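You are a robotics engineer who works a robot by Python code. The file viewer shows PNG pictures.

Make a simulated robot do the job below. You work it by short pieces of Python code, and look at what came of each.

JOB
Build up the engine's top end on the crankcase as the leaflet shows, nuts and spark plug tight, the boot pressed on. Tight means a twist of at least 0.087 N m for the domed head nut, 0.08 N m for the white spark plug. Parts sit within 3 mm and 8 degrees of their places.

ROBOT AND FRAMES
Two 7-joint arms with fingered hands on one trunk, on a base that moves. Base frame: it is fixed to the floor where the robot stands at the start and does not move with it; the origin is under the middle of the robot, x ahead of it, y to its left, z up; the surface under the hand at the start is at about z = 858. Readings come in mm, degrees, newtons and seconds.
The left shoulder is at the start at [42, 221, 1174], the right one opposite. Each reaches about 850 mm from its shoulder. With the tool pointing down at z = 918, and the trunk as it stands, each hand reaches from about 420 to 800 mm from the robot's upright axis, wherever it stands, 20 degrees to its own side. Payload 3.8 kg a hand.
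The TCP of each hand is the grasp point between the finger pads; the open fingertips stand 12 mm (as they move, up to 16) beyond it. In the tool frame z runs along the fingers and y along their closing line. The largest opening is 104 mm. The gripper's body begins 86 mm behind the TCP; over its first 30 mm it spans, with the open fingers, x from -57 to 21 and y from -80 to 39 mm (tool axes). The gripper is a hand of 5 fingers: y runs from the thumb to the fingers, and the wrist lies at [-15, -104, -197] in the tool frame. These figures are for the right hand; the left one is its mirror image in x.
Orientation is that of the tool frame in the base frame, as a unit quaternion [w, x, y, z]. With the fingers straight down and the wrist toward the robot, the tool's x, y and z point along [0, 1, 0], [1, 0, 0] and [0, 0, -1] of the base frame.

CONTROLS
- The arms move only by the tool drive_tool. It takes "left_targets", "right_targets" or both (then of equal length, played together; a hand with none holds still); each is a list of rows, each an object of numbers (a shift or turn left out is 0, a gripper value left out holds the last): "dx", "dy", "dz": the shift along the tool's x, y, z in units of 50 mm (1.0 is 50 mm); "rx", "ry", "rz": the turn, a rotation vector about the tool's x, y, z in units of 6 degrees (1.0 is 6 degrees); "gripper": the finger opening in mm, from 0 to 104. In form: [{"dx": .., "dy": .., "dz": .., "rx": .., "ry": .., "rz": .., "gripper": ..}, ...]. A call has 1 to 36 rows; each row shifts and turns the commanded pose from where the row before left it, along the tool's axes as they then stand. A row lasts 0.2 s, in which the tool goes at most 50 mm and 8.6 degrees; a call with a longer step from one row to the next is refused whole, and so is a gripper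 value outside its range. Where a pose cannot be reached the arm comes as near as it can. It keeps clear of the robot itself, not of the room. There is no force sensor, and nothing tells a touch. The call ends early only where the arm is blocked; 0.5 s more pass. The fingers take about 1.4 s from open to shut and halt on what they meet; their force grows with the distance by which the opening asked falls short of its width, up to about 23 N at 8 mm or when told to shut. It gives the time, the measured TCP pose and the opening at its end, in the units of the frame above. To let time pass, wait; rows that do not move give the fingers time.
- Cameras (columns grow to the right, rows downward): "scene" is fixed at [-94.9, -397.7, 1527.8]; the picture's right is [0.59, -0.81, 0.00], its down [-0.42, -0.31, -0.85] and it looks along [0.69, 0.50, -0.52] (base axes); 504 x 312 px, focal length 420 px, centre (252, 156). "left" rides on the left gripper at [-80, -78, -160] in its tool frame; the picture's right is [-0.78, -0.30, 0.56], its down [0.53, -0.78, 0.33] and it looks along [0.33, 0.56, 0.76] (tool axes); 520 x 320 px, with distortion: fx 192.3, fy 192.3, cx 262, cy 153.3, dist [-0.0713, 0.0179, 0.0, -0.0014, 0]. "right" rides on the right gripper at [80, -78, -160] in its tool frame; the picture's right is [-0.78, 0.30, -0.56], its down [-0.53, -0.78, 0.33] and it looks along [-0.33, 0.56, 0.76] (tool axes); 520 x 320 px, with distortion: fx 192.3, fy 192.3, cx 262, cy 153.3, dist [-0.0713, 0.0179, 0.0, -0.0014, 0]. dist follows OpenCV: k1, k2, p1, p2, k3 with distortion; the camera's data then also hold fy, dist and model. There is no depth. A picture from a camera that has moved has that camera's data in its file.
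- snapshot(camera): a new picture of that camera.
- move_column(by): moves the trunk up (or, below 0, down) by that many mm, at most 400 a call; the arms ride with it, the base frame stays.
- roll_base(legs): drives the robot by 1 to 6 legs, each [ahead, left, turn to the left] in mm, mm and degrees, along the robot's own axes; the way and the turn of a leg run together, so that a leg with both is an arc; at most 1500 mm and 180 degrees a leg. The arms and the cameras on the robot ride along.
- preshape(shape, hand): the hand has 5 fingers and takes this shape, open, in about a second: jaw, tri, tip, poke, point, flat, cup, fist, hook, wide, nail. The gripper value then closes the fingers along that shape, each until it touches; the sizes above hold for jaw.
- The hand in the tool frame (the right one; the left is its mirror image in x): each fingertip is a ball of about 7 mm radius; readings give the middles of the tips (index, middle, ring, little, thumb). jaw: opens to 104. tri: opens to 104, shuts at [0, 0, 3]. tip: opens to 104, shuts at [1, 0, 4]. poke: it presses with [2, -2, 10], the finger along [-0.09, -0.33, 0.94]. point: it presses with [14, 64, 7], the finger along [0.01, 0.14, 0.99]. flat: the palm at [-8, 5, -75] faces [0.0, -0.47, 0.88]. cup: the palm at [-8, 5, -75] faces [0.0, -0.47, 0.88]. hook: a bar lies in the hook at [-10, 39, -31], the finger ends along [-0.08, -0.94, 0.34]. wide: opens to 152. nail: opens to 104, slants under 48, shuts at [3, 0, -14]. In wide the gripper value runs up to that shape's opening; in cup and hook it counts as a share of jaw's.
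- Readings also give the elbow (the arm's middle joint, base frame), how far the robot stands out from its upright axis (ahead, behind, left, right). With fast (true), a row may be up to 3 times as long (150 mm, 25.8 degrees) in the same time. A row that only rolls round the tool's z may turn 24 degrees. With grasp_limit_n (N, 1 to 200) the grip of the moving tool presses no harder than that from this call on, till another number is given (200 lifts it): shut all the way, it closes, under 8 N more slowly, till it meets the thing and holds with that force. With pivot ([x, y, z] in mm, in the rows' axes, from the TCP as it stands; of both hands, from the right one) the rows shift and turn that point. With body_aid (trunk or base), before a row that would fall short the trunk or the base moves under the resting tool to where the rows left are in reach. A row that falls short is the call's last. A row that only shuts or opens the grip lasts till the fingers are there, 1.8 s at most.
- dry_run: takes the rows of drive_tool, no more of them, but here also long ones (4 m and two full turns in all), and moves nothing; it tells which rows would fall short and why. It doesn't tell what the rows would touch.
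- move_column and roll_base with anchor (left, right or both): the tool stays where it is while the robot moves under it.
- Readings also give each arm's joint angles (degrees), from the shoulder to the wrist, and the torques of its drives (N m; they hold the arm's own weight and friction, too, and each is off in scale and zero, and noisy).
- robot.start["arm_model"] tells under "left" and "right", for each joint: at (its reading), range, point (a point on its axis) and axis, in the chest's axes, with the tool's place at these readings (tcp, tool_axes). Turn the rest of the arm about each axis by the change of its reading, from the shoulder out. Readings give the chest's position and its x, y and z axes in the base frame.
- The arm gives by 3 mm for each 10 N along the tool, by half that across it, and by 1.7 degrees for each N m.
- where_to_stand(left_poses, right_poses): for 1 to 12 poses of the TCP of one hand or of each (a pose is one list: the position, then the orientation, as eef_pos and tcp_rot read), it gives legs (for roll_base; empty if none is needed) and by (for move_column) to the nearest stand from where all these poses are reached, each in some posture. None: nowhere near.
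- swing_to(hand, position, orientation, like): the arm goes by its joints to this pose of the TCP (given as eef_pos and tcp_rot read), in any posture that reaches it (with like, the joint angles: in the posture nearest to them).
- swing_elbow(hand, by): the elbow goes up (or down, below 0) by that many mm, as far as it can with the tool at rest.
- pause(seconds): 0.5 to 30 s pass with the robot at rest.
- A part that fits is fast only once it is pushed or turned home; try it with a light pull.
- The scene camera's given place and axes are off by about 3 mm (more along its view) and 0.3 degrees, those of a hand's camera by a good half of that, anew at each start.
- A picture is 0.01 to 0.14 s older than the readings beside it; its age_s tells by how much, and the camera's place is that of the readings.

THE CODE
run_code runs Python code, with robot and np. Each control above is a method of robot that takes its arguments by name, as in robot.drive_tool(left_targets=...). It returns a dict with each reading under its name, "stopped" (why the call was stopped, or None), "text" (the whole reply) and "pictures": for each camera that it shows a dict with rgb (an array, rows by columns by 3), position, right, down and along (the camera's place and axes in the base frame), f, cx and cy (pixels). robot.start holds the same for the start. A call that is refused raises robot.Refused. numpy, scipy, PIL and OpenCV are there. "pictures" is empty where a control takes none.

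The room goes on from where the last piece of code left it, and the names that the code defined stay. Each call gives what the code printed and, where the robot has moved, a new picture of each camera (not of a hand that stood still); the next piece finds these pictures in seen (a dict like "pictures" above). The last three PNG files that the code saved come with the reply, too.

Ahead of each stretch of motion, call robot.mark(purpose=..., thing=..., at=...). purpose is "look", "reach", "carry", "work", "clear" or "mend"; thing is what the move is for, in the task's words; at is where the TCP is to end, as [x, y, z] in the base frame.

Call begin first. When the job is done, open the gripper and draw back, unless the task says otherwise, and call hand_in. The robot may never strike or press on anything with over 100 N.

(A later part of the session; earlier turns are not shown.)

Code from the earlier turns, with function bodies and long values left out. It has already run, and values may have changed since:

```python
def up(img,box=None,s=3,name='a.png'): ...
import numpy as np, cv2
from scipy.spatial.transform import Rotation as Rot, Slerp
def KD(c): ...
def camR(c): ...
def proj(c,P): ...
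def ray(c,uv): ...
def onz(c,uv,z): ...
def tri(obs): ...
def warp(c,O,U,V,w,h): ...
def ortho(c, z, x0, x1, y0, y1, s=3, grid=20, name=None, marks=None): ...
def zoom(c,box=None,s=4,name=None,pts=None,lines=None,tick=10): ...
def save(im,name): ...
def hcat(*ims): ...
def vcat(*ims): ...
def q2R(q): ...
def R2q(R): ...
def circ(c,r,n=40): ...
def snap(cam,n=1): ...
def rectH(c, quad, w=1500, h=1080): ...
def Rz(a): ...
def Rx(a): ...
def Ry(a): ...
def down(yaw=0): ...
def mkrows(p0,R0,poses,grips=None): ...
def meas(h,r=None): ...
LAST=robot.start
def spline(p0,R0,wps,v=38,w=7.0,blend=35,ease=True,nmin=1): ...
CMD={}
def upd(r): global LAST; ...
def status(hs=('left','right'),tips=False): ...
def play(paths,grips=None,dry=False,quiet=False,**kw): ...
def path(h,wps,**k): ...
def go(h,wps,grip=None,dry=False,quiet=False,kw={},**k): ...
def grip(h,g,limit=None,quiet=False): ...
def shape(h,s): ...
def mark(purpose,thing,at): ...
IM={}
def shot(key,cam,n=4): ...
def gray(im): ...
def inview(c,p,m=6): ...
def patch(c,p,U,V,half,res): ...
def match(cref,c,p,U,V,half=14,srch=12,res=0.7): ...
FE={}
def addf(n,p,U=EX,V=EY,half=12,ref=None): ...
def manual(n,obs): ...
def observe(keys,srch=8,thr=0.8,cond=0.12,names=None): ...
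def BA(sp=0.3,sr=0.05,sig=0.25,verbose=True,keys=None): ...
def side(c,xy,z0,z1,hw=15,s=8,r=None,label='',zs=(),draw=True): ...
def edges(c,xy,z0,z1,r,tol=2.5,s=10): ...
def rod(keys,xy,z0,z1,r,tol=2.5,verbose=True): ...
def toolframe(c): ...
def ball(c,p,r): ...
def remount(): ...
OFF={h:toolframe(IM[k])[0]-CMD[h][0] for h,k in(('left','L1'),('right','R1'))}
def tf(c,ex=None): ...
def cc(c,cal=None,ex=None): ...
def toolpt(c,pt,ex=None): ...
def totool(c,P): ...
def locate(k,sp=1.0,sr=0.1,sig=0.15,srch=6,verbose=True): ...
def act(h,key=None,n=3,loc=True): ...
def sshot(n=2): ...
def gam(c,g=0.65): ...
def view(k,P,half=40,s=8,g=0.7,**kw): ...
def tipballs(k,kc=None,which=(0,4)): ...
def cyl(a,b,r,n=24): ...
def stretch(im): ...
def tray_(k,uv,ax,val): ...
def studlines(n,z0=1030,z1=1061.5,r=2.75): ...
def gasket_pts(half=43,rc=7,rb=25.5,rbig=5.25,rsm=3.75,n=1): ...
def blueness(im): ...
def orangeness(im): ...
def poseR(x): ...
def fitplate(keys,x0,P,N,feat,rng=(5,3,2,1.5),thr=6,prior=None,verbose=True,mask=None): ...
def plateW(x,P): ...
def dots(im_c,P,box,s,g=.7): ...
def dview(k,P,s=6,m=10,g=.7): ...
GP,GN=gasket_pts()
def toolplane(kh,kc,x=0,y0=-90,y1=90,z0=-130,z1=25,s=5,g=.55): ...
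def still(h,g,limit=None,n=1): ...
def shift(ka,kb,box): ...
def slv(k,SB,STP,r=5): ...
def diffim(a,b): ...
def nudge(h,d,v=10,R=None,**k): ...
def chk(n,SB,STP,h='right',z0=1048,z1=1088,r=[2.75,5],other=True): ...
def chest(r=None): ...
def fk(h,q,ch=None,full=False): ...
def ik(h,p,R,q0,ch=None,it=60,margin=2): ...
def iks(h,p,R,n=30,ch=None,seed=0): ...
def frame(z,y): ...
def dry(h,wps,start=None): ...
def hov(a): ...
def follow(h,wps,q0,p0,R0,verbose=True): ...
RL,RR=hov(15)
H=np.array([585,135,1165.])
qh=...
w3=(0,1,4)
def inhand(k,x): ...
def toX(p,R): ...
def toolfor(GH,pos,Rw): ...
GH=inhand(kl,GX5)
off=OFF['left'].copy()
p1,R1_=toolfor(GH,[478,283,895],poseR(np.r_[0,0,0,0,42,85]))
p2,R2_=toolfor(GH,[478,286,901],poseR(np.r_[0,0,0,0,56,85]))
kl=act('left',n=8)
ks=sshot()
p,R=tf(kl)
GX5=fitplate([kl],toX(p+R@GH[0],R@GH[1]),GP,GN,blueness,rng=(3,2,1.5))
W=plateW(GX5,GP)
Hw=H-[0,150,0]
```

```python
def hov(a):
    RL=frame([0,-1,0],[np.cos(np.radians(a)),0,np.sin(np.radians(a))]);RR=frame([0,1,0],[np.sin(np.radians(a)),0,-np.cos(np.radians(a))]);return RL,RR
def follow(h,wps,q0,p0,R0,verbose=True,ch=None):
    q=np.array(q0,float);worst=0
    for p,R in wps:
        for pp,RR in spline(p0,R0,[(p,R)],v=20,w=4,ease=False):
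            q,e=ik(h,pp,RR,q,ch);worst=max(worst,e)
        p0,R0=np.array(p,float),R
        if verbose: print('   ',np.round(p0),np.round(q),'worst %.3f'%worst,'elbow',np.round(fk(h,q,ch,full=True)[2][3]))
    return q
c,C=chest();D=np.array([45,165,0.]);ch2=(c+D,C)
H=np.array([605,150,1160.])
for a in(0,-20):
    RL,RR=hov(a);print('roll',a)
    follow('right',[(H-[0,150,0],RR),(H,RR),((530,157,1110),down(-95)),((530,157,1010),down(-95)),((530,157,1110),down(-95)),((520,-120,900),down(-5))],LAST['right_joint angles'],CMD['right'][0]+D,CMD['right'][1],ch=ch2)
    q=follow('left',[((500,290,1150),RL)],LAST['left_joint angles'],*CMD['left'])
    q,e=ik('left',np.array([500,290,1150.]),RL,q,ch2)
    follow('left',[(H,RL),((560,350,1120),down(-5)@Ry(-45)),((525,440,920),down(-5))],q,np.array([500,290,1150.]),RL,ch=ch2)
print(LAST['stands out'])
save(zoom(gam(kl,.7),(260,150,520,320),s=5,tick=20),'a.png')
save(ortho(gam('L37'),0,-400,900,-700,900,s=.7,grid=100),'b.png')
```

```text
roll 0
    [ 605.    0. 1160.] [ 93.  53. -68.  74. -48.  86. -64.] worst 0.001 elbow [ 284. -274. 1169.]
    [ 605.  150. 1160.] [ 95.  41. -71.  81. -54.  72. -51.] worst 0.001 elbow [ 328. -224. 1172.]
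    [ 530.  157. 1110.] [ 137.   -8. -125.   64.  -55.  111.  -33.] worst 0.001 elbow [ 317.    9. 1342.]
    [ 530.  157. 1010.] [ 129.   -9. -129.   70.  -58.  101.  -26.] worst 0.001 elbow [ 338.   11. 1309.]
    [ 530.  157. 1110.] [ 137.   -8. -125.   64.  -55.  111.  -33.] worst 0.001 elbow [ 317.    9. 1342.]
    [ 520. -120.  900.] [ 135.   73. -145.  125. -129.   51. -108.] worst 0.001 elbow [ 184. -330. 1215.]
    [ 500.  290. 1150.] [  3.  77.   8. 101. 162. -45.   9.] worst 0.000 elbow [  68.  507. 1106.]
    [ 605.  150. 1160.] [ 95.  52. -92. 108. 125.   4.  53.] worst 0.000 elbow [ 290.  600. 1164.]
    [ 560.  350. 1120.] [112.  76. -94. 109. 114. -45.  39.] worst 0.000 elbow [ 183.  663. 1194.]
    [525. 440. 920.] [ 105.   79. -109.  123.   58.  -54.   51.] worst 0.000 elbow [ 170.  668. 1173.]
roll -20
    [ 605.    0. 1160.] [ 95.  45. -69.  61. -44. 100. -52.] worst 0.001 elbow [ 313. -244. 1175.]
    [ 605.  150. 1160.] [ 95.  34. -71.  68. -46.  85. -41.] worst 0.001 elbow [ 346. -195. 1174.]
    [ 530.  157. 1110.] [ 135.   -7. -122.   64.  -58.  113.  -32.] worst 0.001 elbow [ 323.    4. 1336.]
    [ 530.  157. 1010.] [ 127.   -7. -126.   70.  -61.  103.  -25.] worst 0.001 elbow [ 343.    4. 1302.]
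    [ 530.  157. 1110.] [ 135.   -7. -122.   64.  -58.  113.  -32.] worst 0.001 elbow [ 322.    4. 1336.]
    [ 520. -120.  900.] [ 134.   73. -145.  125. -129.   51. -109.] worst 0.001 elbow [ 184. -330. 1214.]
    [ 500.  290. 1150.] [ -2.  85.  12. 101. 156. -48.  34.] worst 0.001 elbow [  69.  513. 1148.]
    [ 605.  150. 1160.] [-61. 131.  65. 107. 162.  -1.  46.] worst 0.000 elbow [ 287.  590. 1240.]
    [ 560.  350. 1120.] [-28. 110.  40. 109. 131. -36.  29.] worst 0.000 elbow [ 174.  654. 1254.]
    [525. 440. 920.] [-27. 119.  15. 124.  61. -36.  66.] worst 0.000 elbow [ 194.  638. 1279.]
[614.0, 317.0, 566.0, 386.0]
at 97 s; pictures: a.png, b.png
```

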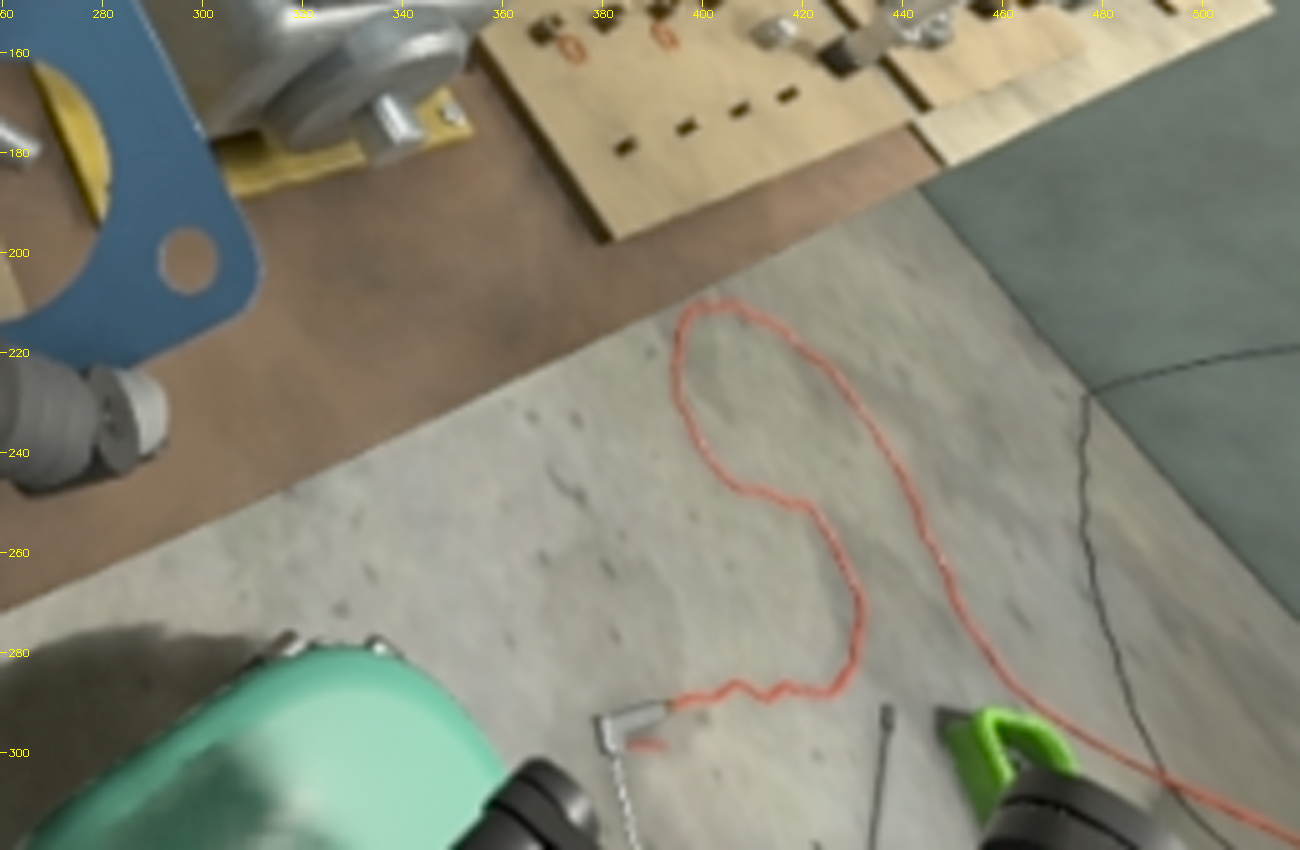

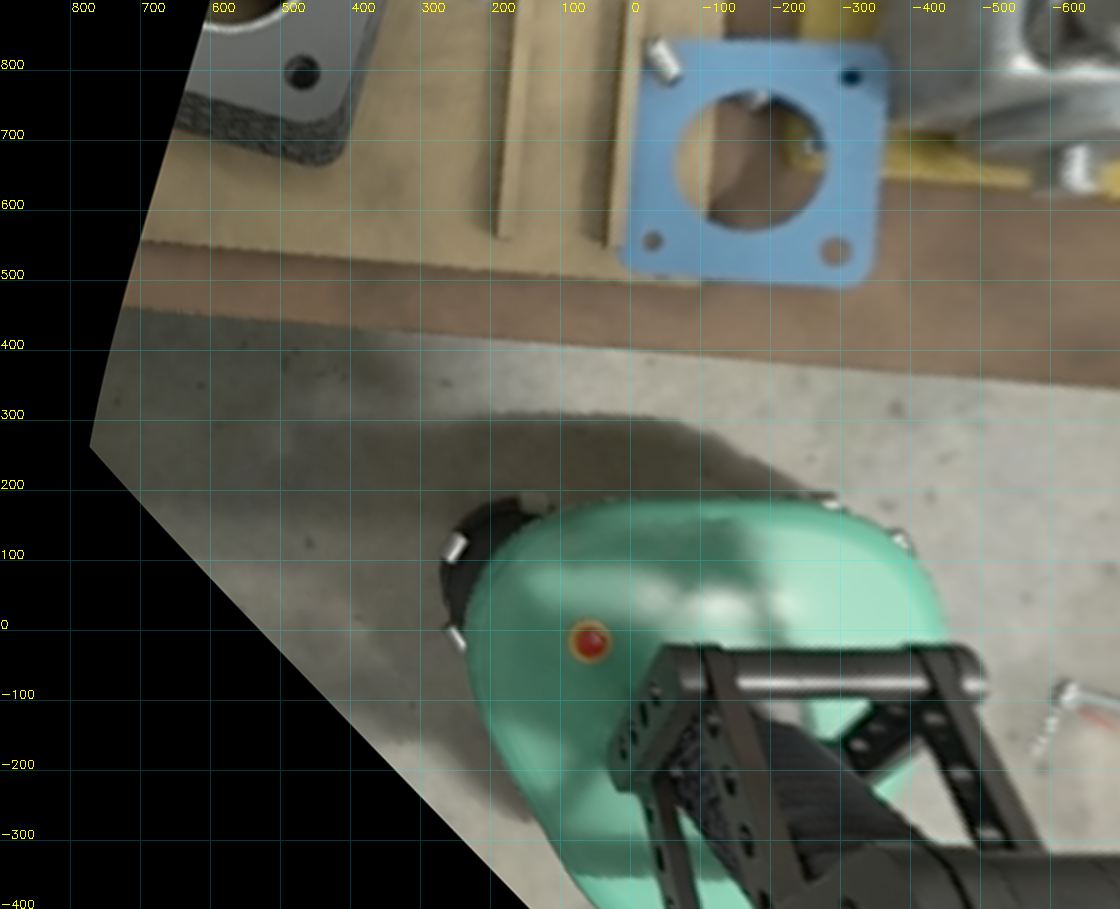

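```python
RL,RR=hov(0)
GH=inhand(kl,GX5)
pl=path('left',[((482,290,975),None),((505,300,1078),RL)],v=24,w=4)
pr=path('right',[((560,-165,1085),RR)],w=7.5)
n=max(len(pl),len(pr));pl=path('left',[((482,290,975),None),((505,300,1078),RL)],v=24,w=4,nmin=n)
mark('mend','blue gasket',[505,300,1078])
play({'left':list(pl),'right':list(pr)},dry=True)
play({'left':pl,'right':pr})
kl=act('left',n=4);print(LAST['left_fingertips'])
p,R=tf(kl);GX5=fitplate([kl],toX(p+R@GH[0],R@GH[1]),GP,GN,blueness,rng=(3,2,1.5));print(inhand(kl,GX5))
```

```text
every row is in reach
left fingertips at the last pose, as now bent (base frame): [[553.0, 296.0, 1088.0], [549.0, 296.0, 1071.0], [498.0, 363.0, 1054.0], [498.0, 368.0, 1042.0], [458.0, 297.0, 1080.0]]
right fingertips at the last pose, as now bent (base frame): [[567.0, -163.0, 1026.0], [550.0, -162.0, 1025.0], [534.0, -221.0, 1091.0], [523.0, -227.0, 1093.0], [558.0, -164.0, 1143.0]]
left pos [ 503.2  300.  1078.9] err [-1.8  0.   0.9] rot err [-0.17 -0.06 -0.17] grip 76.6 tri q [  6.  71.  -1.  94. 162. -48.  -1.]
right pos [ 557.8 -166.6 1084.4] err [-2.2 -1.6 -0.6] rot err [ 0.   -0.16  0.  ] grip 96.1 tri q [ 85.  56. -71.  78. -48.  79. -71.]
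t 102.3 stopped None
L91 n 52 ex [ 1.    0.87 -1.83 -0.04  0.04 -0.14] sd [0.37 0.23 0.29] med 0.13
   L91 tool [ 504.2   300.87 1077.07] - cmd [-0.8   0.87 -0.93] rot [ 0.11 -0.07 -0.47]
[[-9.3, 49.8, 4.2], [7.9, 44.6, 3.8], [25.7, -5.9, -62.9], [37.4, -5.8, -68.3], [-1.4, -45.8, 3.4]]
plate [ 506.58  304.47 1073.23   -0.44   91.51   94.11] n [('L91', 83)] med 0.20 sd [0.23 0.46 0.17 0.13 0.25 0.38]
(array([ 3.85,  2.34, -3.62]), array([[ 1.  ,  0.01,  0.03],
       [ 0.01, -1.  , -0.08],
       [ 0.03,  0.08, -1.  ]]))
at 104 s; pictures: scene, right, left
```

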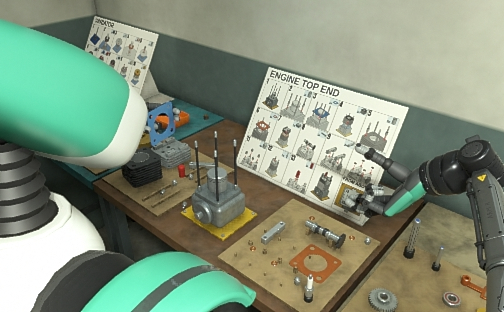

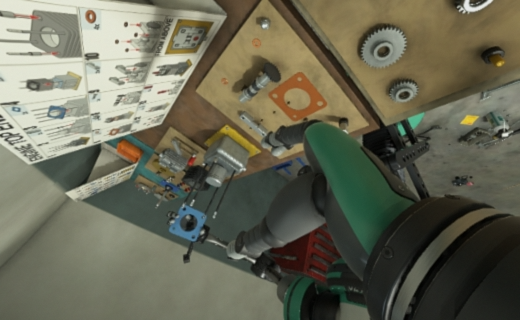

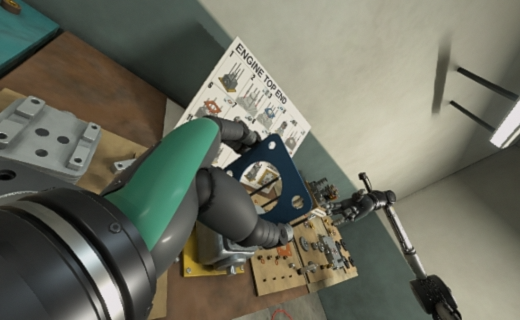

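```python
ksA=sshot(6);krA=act('right',n=6)
def resync(hs=('left','right')):
    for h in hs:
        p,R=meas(h);CMD[h]=(p-OFF.get(h,0),R)
mark('mend','blue gasket',[505,300,1158])
r=upd(robot.move_column(by=80));print(r['text'])
r=upd(robot.roll_base(legs=[[45,165,0]],anchor='left'));print(r['text'])
```

```text
R93 n 91 ex [ 1.47 -0.21 -1.42 -0.05 -0.04  0.11] sd [0.13 0.12 0.15] med 0.20
   R93 tool [ 559.27 -166.81 1082.98] - cmd [-0.73 -1.81 -2.02] rot [-0.13 -0.14 -0.12]
time_s: 112.1
left_eef_pos: [504.2, 300.4, 1156.8]
left_tcp_rot: [-0.5, -0.5, -0.498, 0.501]
left_gripper_width: 76.6
left_shape: tri
left_fingertips: [[-9.3, 49.8, 4.2], [7.9, 44.6, 3.8], [25.7, -5.9, -62.9], [37.4, -5.8, -68.3], [-1.4, -45.8, 3.4]]
left_joint angles: [13.2, 42.9, 12.6, 89.8, 121.1, -64.6, 21.0]
left_joint torques: [9.7, 10.3, 5.69, 5.91, 1.08, 0.56, 0.12]
left_elbow: [90.5, 423.8, 1057.3]
right_eef_pos: [558.7, -166.2, 1161.9]
right_tcp_rot: [-0.707, 0.707, 0.001, -0.001]
right_gripper_width: 96.1
right_shape: tri
right_fingertips: [[9.2, 57.8, 2.1], [-7.6, 59.3, 4.0], [-25.2, -6.3, -55.7], [-35.6, -8.5, -60.7], [-0.1, -59.3, 2.3]]
right_joint angles: [69.8, 47.3, -50.6, 70.9, -61.9, 87.4, -68.9]
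right_joint torques: [15.14, 3.27, 7.92, 2.97, 0.81, -0.35, -0.01]
right_elbow: [227.2, -419.5, 1190.3]
trunk travel left (down, up): [-330.0, 126.0]
robot x, y, heading: [1.6, -2.7, -0.3]
stands out: [591.0, 317.0, 555.0, 493.0]
chest position: [-16.9, 1.5, 1258.7]
chest axes: [[0.999, 0.0, -0.044], [0.0, 1.0, 0.0001], [0.044, -0.0001, 0.999]]
time_s: 116.3
left_eef_pos: [503.4, 296.6, 1159.1]
left_tcp_rot: [0.499, 0.502, 0.498, -0.502]
left_gripper_width: 76.6
left_shape: tri
left_fingertips: [[-9.3, 49.8, 4.2], [7.9, 44.6, 3.8], [25.7, -5.9, -62.9], [37.4, -5.8, -68.3], [-1.4, -45.8, 3.4]]
left_joint angles: [3.0, 38.7, 2.4, 118.6, 104.3, -42.2, 36.6]
left_joint torques: [7.09, 6.4, 5.3, 5.73, 0.54, 0.74, -0.01]
left_elbow: [101.1, 570.0, 1031.2]
right_eef_pos: [603.9, -4.3, 1162.6]
right_tcp_rot: [-0.707, 0.708, 0.0, 0.001]
right_gripper_width: 96.1
right_shape: tri
right_fingertips: [[9.2, 57.8, 2.1], [-7.6, 59.3, 4.0], [-25.2, -6.3, -55.7], [-35.6, -8.5, -60.7], [-0.1, -59.3, 2.3]]
right_joint angles: [70.0, 47.4, -50.6, 71.0, -61.9, 87.4, -68.8]
right_joint torques: [14.83, 2.92, 7.63, 2.37, 0.68, -0.4, -0.05]
right_elbow: [270.9, -259.2, 1193.4]
trunk travel left (down, up): [-330.0, 126.0]
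robot x, y, heading: [47.4, 161.7, -0.1]
stands out: [591.0, 365.0, 479.0, 492.0]
chest position: [28.5, 162.1, 1258.9]
chest axes: [[0.999, -0.0024, -0.0439], [0.0024, 1.0, -0.0006], [0.0439, 0.0005, 0.999]]
at 117 s; pictures: scene, right, left
```

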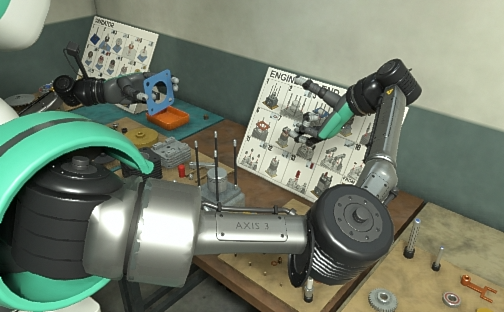

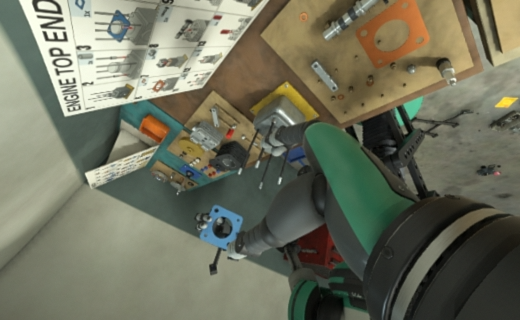

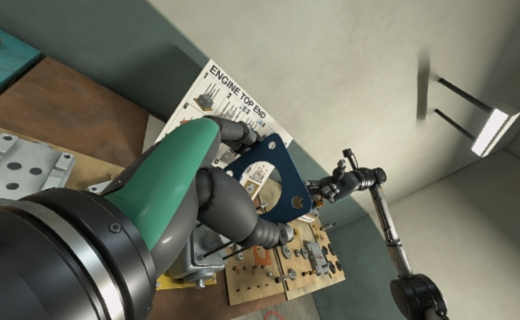

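```python
for h in('left','right'): OFF[h]=np.zeros(3)
resync()
kl='L%d'%len(IM);shot(kl,'left',6);locate(kl,sp=3,sr=.3,srch=10)
kr='R%d'%len(IM);shot(kr,'right',8);locate(kr,sp=3,sr=.3,srch=10)
for k in(kl,kr):
    p,R=tf(k);print(p,Rot.from_matrix(R@(RL if k==kl else RR).T).as_rotvec(degrees=True))
LP=np.array([f['p'] for n,f in FE.items() if n[:2]=='lf' and 'sd' in f and len(f['obs'])>4])
m=LP.mean(0);nrm=np.linalg.svd(LP-m)[2][2];print(m,nrm,np.std((LP-m)@nrm))
onl=lambda q:np.array(q,float)-nrm*((np.array(q,float)-m)@nrm)
quad=[onl(q) for q in[(884,255,1120),(845,-163,1120),(703,-150,855),(742,268,855)]]
save(rectH(cc(krA),quad),'a.png');save(rectH(cc(kr),quad),'b.png')
save(rectH(cc('R60'),quad),'c.png')
```

```text
L94 n 31 ex [ 1.02  1.22 -5.1  -0.17 -0.47 -0.21] sd [0.54 0.32 0.52] med 0.13
R95 n 68 ex [-0.06 -1.5   0.41 -0.1  -0.03  0.01] sd [0.18 0.17 0.15] med 0.20
[ 504.42  297.82 1154.  ] [-0.06 -0.53 -0.75]
[ 603.84   -5.8  1163.01] [-0.16 -0.15 -0.29]
[790.81  60.43 979.79] [ 0.86 -0.08 -0.5 ] 0.24256070495118115
at 125 s; pictures: a.png, b.png, c.png
```

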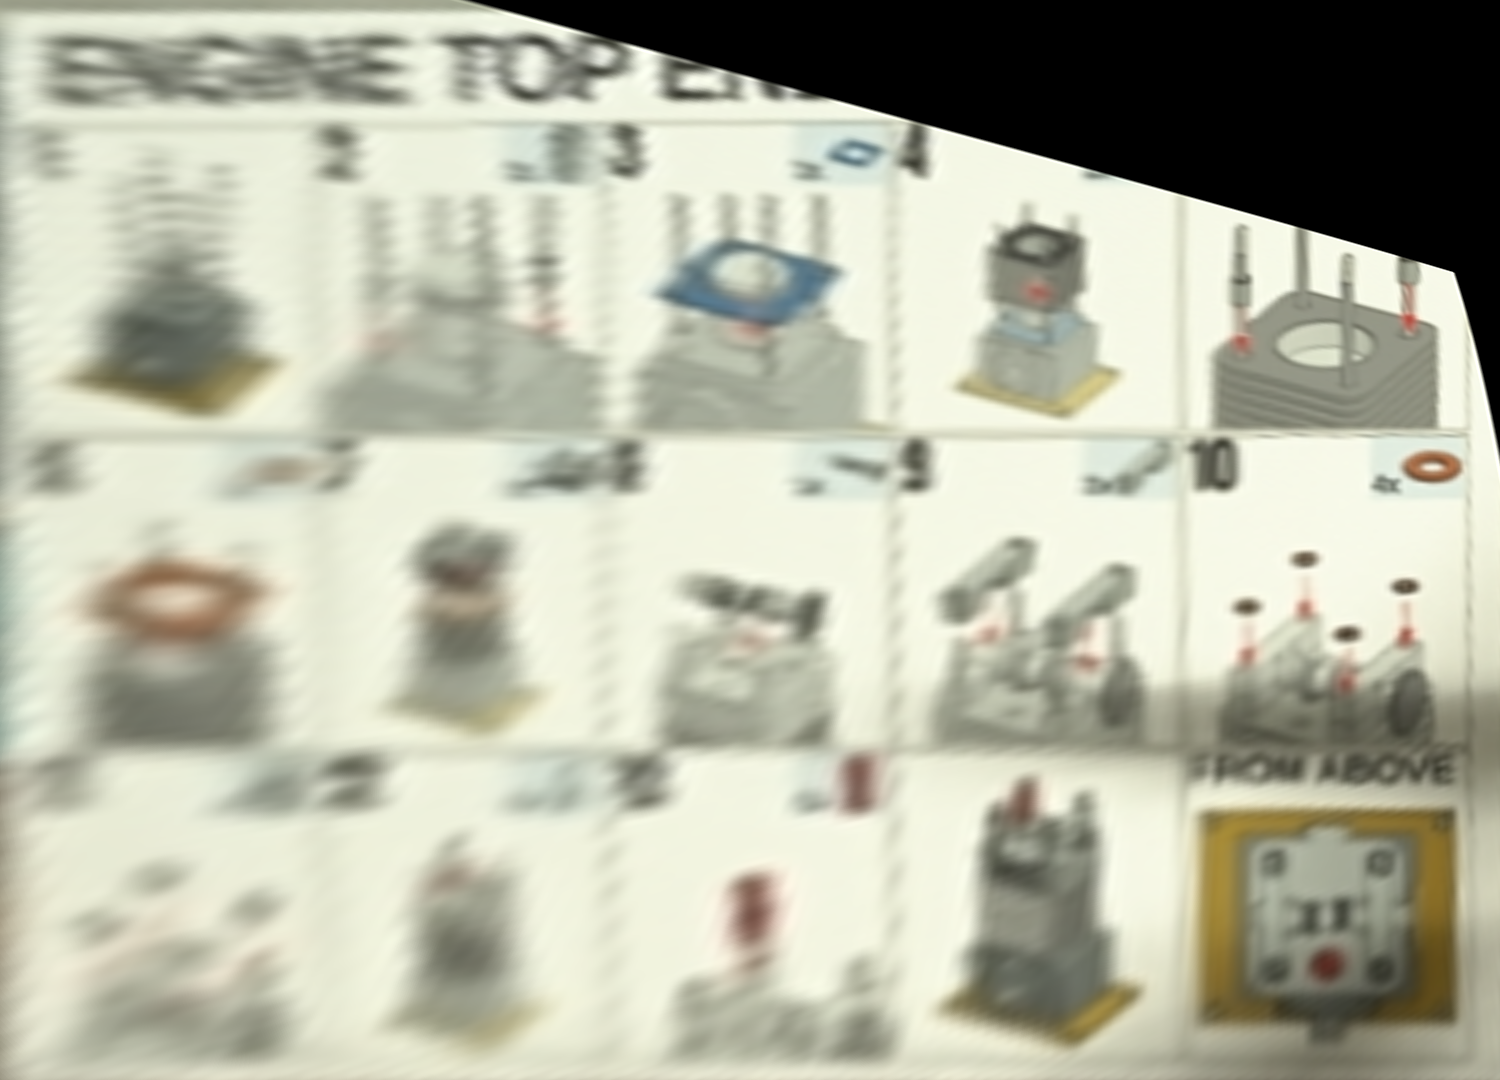

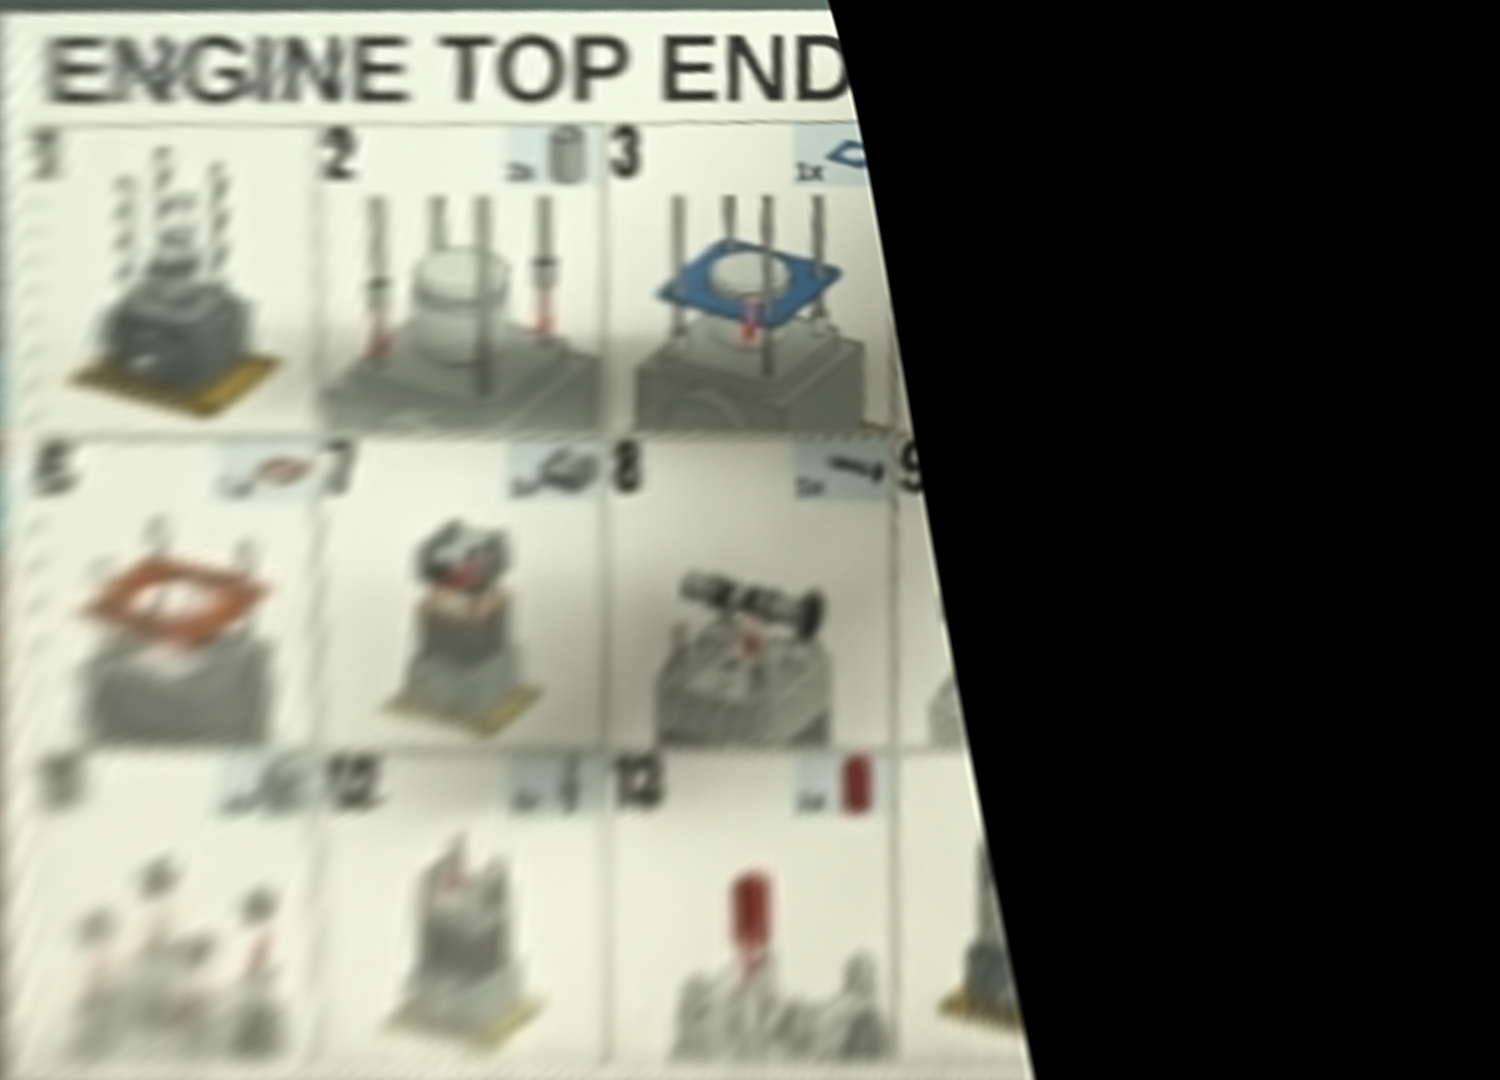

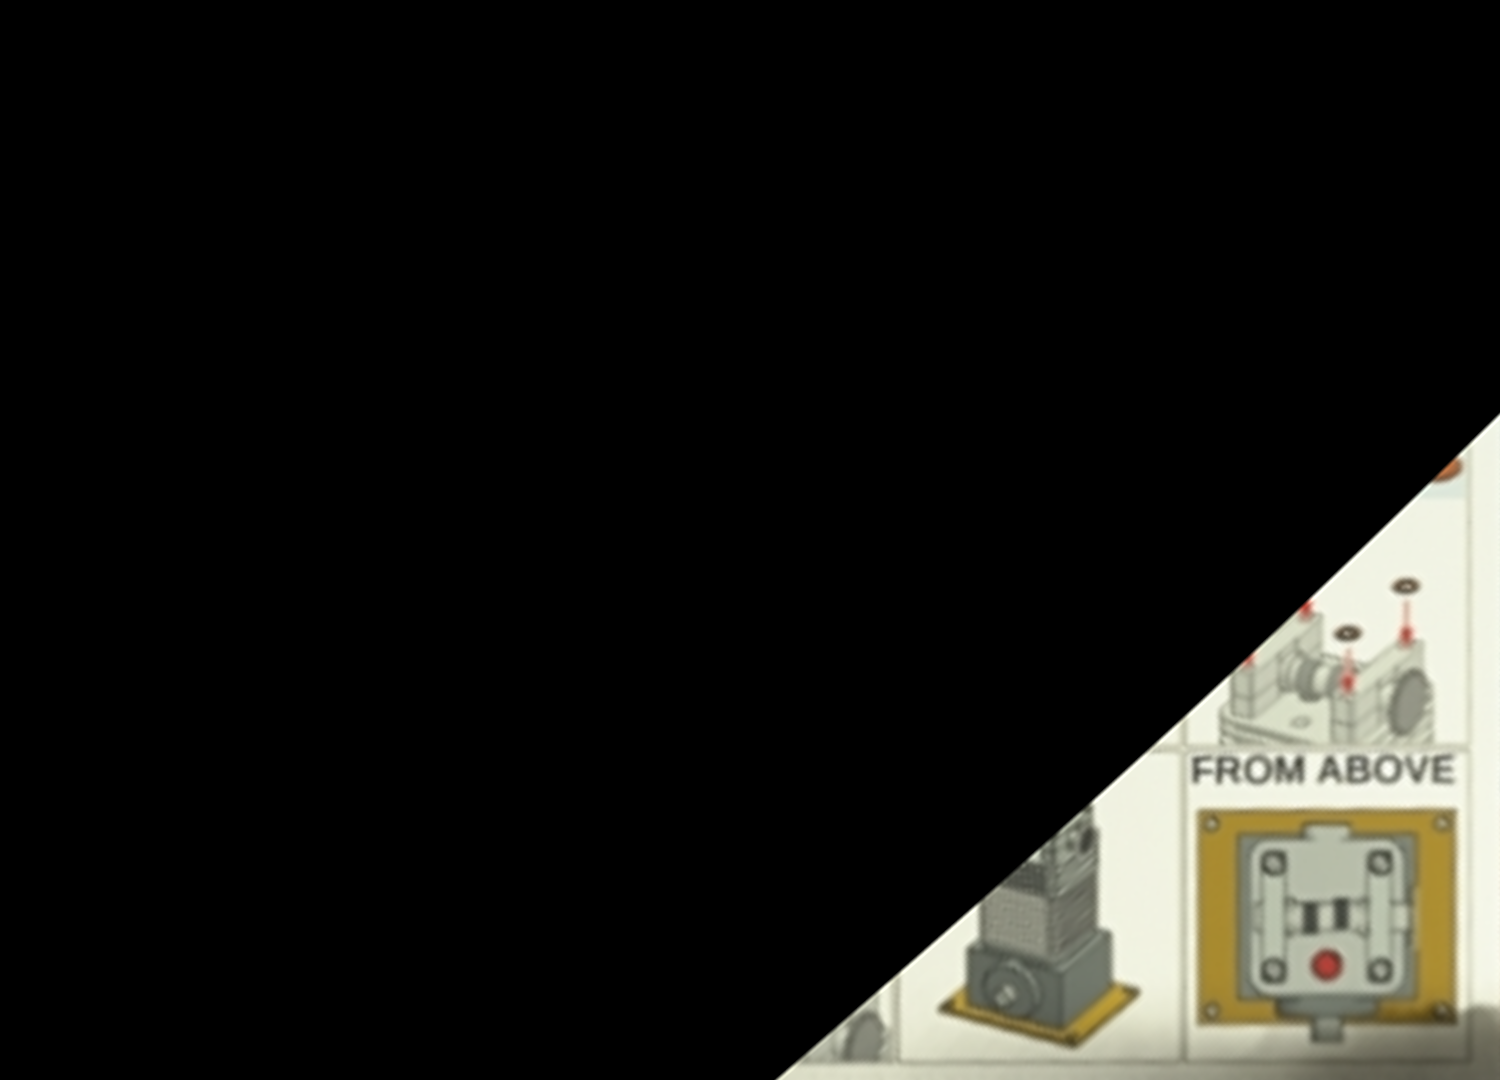

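```python
GH=inhand('L91',GX5)
Rpl=RL@np.diag([1,-1,-1.])          # plate frame, square to the hand-over axis
pL,RLc=toolfor(GH,H,Rpl)
print(pL,Rot.from_matrix(RLc@RL.T).as_rotvec(degrees=True))
pR=H-RR@np.array([0,0,35])
mark('mend','blue gasket',pR)
pl=path('left',[(pL,RLc)],v=24);pr=path('right',[(pR,RR)],v=20,nmin=len(pl))
play({'left':list(pl),'right':list(pr)},dry=True)
play({'left':pl,'right':pr},{'right':[100]})
kr=act('right',n=6);kl=act('left',n=3);ks=sshot()
def fitrel(keys,p0,R0,P,N,feat,**k):
    """fit with the pose taken relative to (p0,R0), so no Euler trouble"""
    global poseR
    old=poseR;poseR=lambda x:Rot.from_rotvec(x[3:6],degrees=True).as_matrix()@R0
    try:
        x=fitplate(keys,[*p0,0,0,0],P,N,feat,**k);return x[:3].copy(),poseR(x)
    finally: poseR=old
Pp,Rq=fitrel([kr],H+Rpl[:,2]*-1.5,Rpl,GP,GN,blueness,rng=(7,5,3,2,1.5))
p,R=tf(kr);print('plate in right tool',R.T@(Pp-p),Rot.from_matrix(Rpl.T@RR@R.T@Rq).as_rotvec(degrees=True))
W=Pp+GP@Rq.T
save(hcat(zoom(gam(kr),(190,110,330,280),s=5,pts=list(W[::3]),lines=tipballs(kr,which=w3)),view(ks,H,40,10,pts=list(W[::3]))),'a.png')
```

```text
[ 602.4   146.48 1163.77] [ 1.6   0.43 -4.58]
every row is in reach
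left fingertips at the last pose, as now bent (base frame): [[652.0, 138.0, 1173.0], [648.0, 139.0, 1156.0], [602.0, 210.0, 1141.0], [602.0, 215.0, 1129.0], [557.0, 147.0, 1165.0]]
right fingertips at the last pose, as now bent (base frame): [[613.0, 117.0, 1103.0], [596.0, 118.0, 1102.0], [579.0, 59.0, 1168.0], [568.0, 53.0, 1170.0], [604.0, 116.0, 1220.0]]
left pos [ 602.9  144.6 1164.7] err [ 0.5  -1.88  0.93] rot err [ 0.11 -0.31 -0.13] grip 76.6 tri q [ 35.  23. -26.  96.  86. -38.  44.]
right pos [ 603.4  115.7 1160.1] err [-1.6  0.7  0.1] rot err [-0.08 -0.16 -0.16] grip 99.1 tri q [ 71.  38. -54.  77. -68.  77. -58.]
t 127.6 stopped None
R96 n 41 ex [ 1.74 -1.23 -0.28 -0.21  0.03 -0.03] sd [0.25 0.23 0.13] med 0.26
   R96 tool [ 605.14  114.47 1159.82] - cmd [ 0.14 -0.53 -0.18] rot [-0.31 -0.11 -0.36]
L97 n 31 ex [ 1.61  1.06 -1.4   0.01 -0.03  0.09] sd [0.31 0.27 0.21] med 0.24
   L97 tool [ 604.51  145.66 1163.3 ] - cmd [ 2.12 -0.82 -0.47] rot [ 0.24 -0.31 -0.22]
plate [ 607.51  149.05 1159.27   -0.45   -1.33   -0.03] n [('R96', 107)] med 0.24 sd [0.16 0.49 0.18 0.37 0.12 0.3 ]
plate in right tool [ 2.15  0.37 34.6 ] [-0.33  0.14 -1.22]
at 128 s; pictures: scene, right, left, a.png
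```

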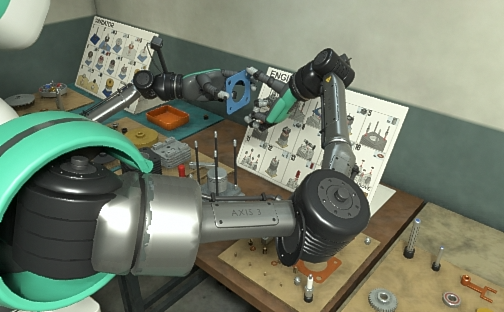

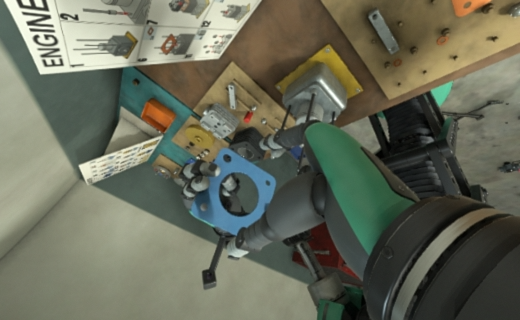

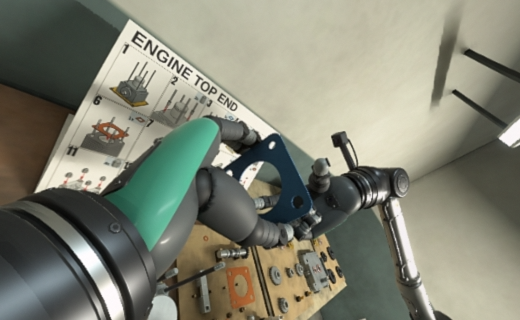

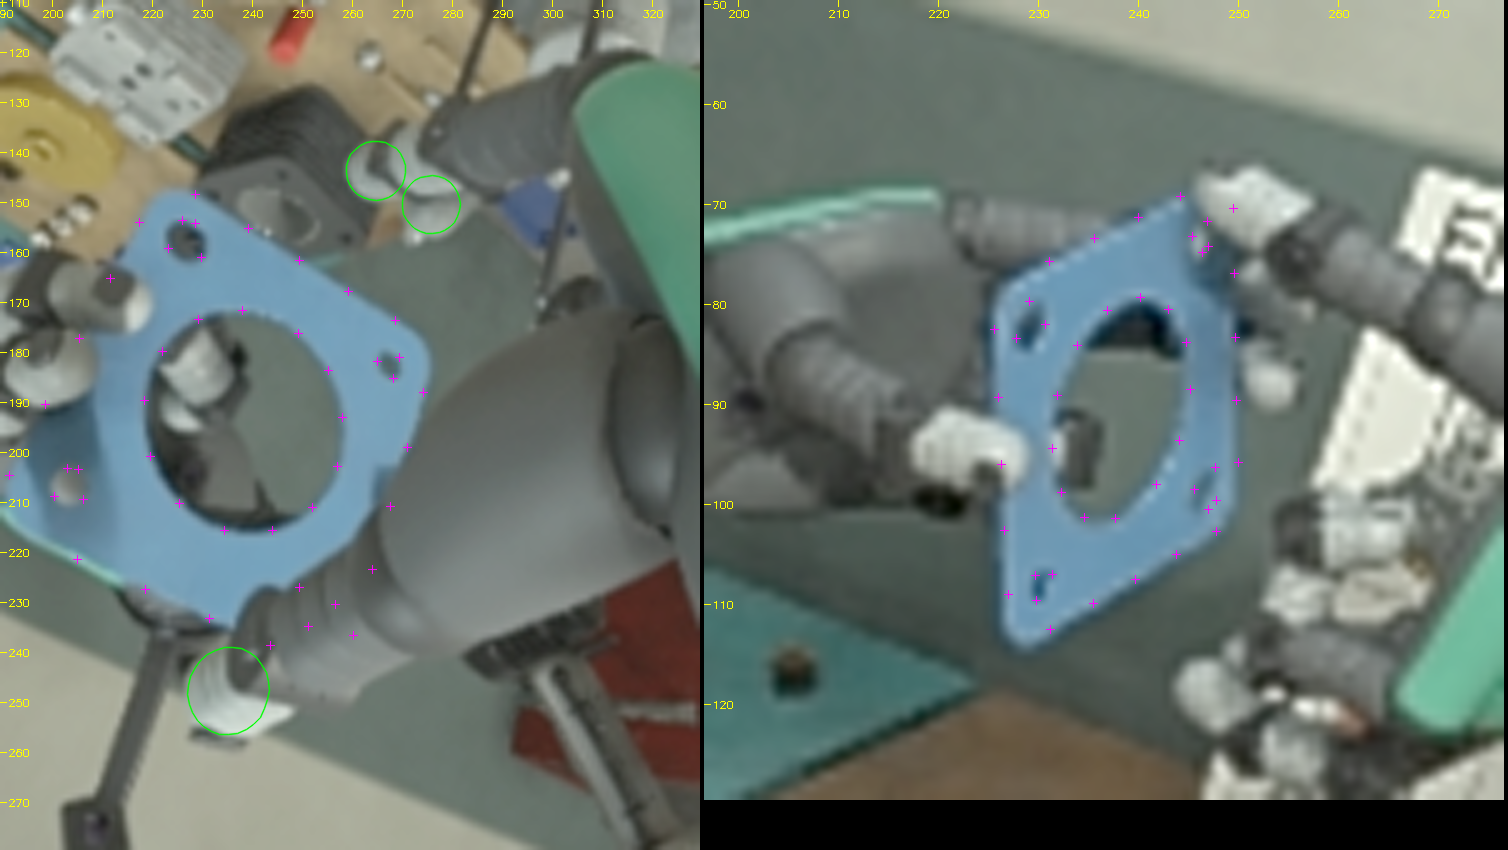

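```python
p,R=tf(kr);off=p-CMD['right'][0];Rerr=R@CMD['right'][1].T
Rn=(Rq@Rpl.T)@RR@Rx(3.7)
pn=Pp-Rn@np.array([0,1.0,-3.0])
go('right',[(pn-off-Rn[:,2]*15,Rerr.T@Rn),(pn-off,None)],v=9,blend=4,grip=97)
kr=act('right',n=4)
Pp,Rq=fitrel([kr],Pp,Rq,GP,GN,blueness,rng=(4,3,2,1.5))
p,R=tf(kr);print('plate in right tool',R.T@(Pp-p),R.T@Rq[:,2],LAST['right_fingertips'])
W=Pp+GP@Rq.T;ks=sshot(1)
save(hcat(zoom(gam(kr),(190,110,330,280),s=5,pts=list(W[::3]),lines=tipballs(kr,which=w3)),view(ks,H,40,10,pts=list(W[::3]))),'a.png')
```

```text
right pos [ 606.8  151.9 1160.6] err [-0.54 -0.62 -0.02] rot err [-0.24 -0.09  0.11] grip 95.1 tri q [ 70.  34. -54.  77. -68.  73. -58.]
t 129.2 stopped None
R99 n 22 ex [ 0.61 -0.26 -0.37 -0.13 -0.02 -0.  ] sd [0.32 0.3  0.15] med 0.25
   R99 tool [ 607.41  151.64 1160.23] - cmd [ 0.07 -0.88 -0.38] rot [-0.38 -0.03 -0.08]
plate [ 607.17  153.36 1158.36   11.12   -0.15    1.72] n [('R99', 89)] med 0.36 sd [0.22 0.64 0.25 0.35 0.14 0.28]
plate in right tool [-0.27  1.96  1.62] [-0.02 -0.13  0.99] [[7.8, 51.0, 5.1], [-7.8, 55.3, 3.6], [-25.2, -6.3, -55.7], [-35.4, -8.1, -60.9], [0.1, -57.0, 1.8]]
at 129 s; pictures: scene, right, a.png
```

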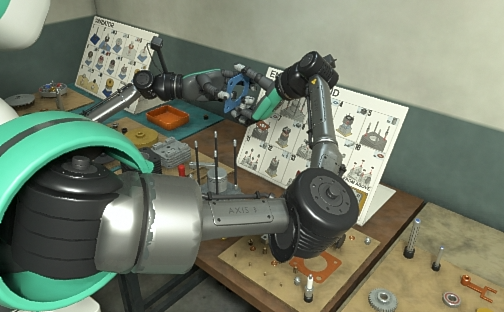

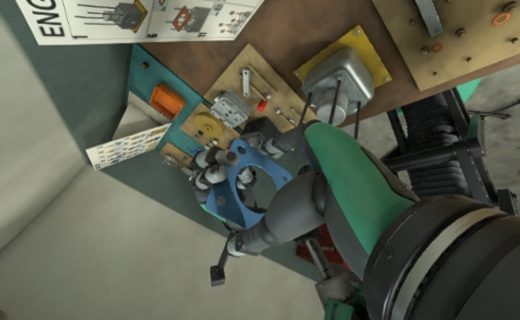

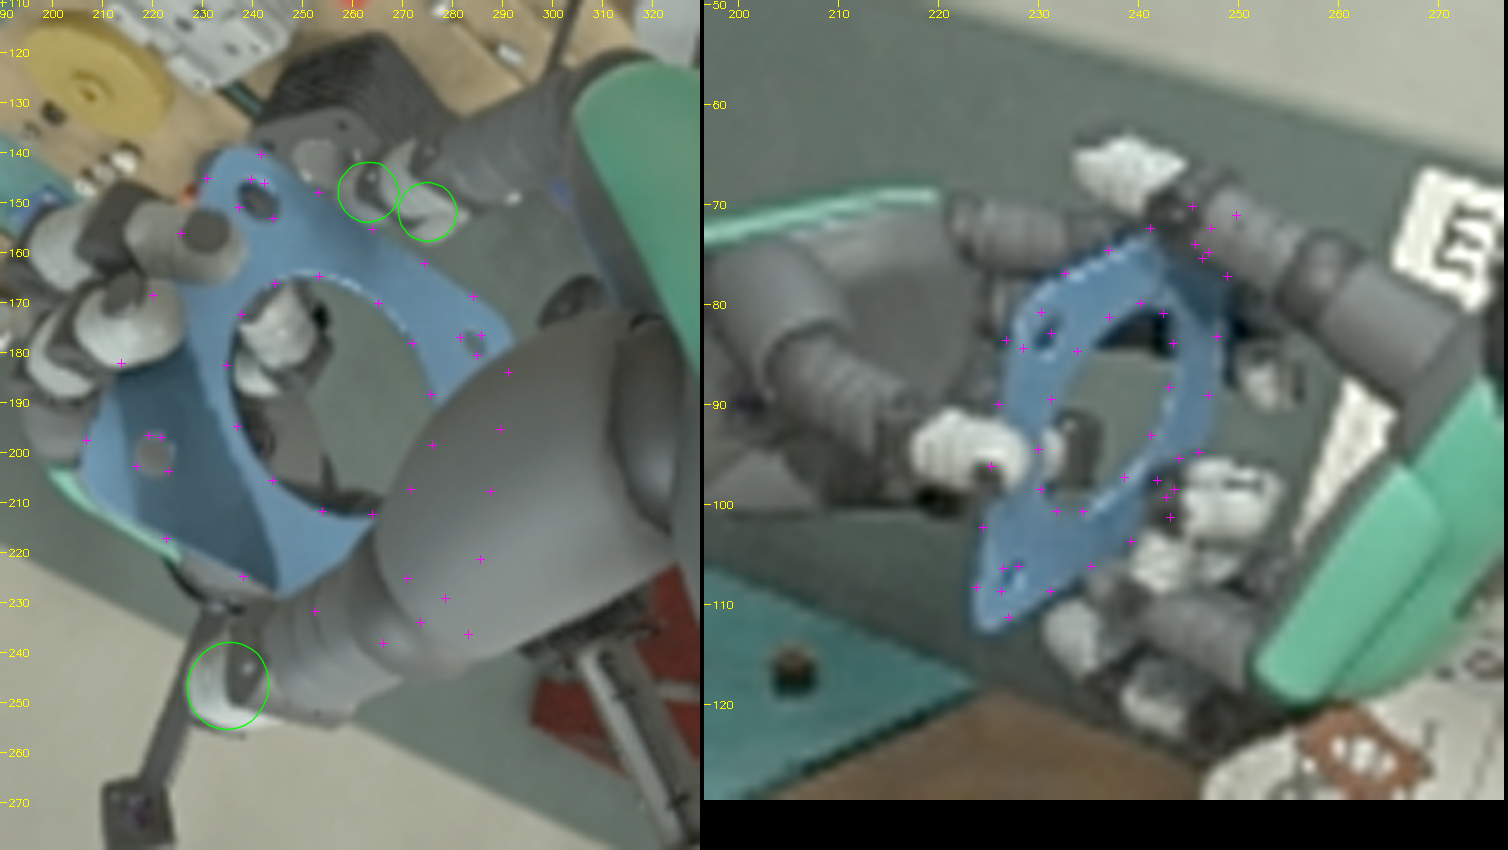

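```python
still('right',104)
kr=act('right',n=3)
Pp,Rq=fitrel([kr],Pp,Rq,GP,GN,blueness,rng=(4,3,2,1.5))
p,R=tf(kr);n_=R.T@Rq[:,2];print('plate in right tool',R.T@(Pp-p),n_)
off=p-CMD['right'][0];Rerr=R@CMD['right'][1].T
a=np.degrees(np.arctan2(-n_[1],n_[2]))+2.5
Rn=R@Rx(a);pn=Pp-Rn@np.array([0,0,-3.0]);print(a,pn-p)
go('right',[(pn-off,Rerr.T@Rn)],v=3,w=3,ease=False)
kr=act('right',n=3)
Pp,Rq=fitrel([kr],Pp,Rq,GP,GN,blueness,rng=(4,3,2,1.5))
p,R=tf(kr);print('plate in right tool',R.T@(Pp-p),R.T@Rq[:,2],LAST['right_fingertips'])
W=Pp+GP@Rq.T;ks=sshot(1)
save(hcat(zoom(gam(kr),(190,110,330,280),s=5,pts=list(W[::3]),lines=tipballs(kr,which=w3)),view(ks,H,40,10,pts=list(W[::3]))),'a.png')
```

```text
right pos [ 606.8  151.9 1160.8] err [-0.54 -0.62  0.18] rot err [-0.16 -0.09  0.11] grip 97.9 tri q [ 70.  34. -54.  77. -68.  73. -58.]
t 129.7 stopped None
   tips [8.7, 58.6, 3.1] [-8.0, 57.9, 4.4] [0.4, -59.7, 0.6]
R101 n 21 ex [ 0.77 -0.49 -0.77 -0.09 -0.04  0.04] sd [0.33 0.33 0.22] med 0.27
   R101 tool [ 607.57  151.41 1160.03] - cmd [ 0.23 -1.11 -0.58] rot [-0.32 -0.03 -0.05]
plate [ 608.06  148.62 1158.78   -8.8     0.39   -0.79] n [('R101', 86)] med 0.29 sd [0.18 0.47 0.21 0.31 0.13 0.31]
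plate in right tool [ 0.45  1.1  -2.86] [-0.01  0.02  1.  ]
1.1552840985374275 [ 0.47  0.2  -1.02]
right pos [ 606.8  151.8 1158.4] err [-1.01 -0.92 -1.2 ] rot err [-0.26  0.07  0.11] grip 97.9 tri q [ 69.  34. -54.  76. -67.  73. -59.]
t 132.2 stopped None
R102 n 21 ex [ 0.52 -0.56  0.74 -0.16 -0.    0.09] sd [0.32 0.3  0.17] med 0.26
   R102 tool [ 607.32  151.24 1159.14] - cmd [-0.49 -1.48 -0.45] rot [-0.37  0.11 -0.16]
plate [ 607.67  148.02 1159.08    0.01   -0.01   -0.29] n [('R102', 86)] med 0.21 sd [0.16 0.45 0.17 0.34 0.12 0.29]
plate in right tool [ 0.34 -0.17 -3.21] [-0.01  0.04  1.  ] [[8.1, 58.9, 2.7], [-8.0, 57.9, 4.4], [-25.2, -6.3, -55.7], [-35.4, -8.1, -60.9], [0.1, -59.2, 1.6]]
at 135 s; pictures: scene, right, a.png
```

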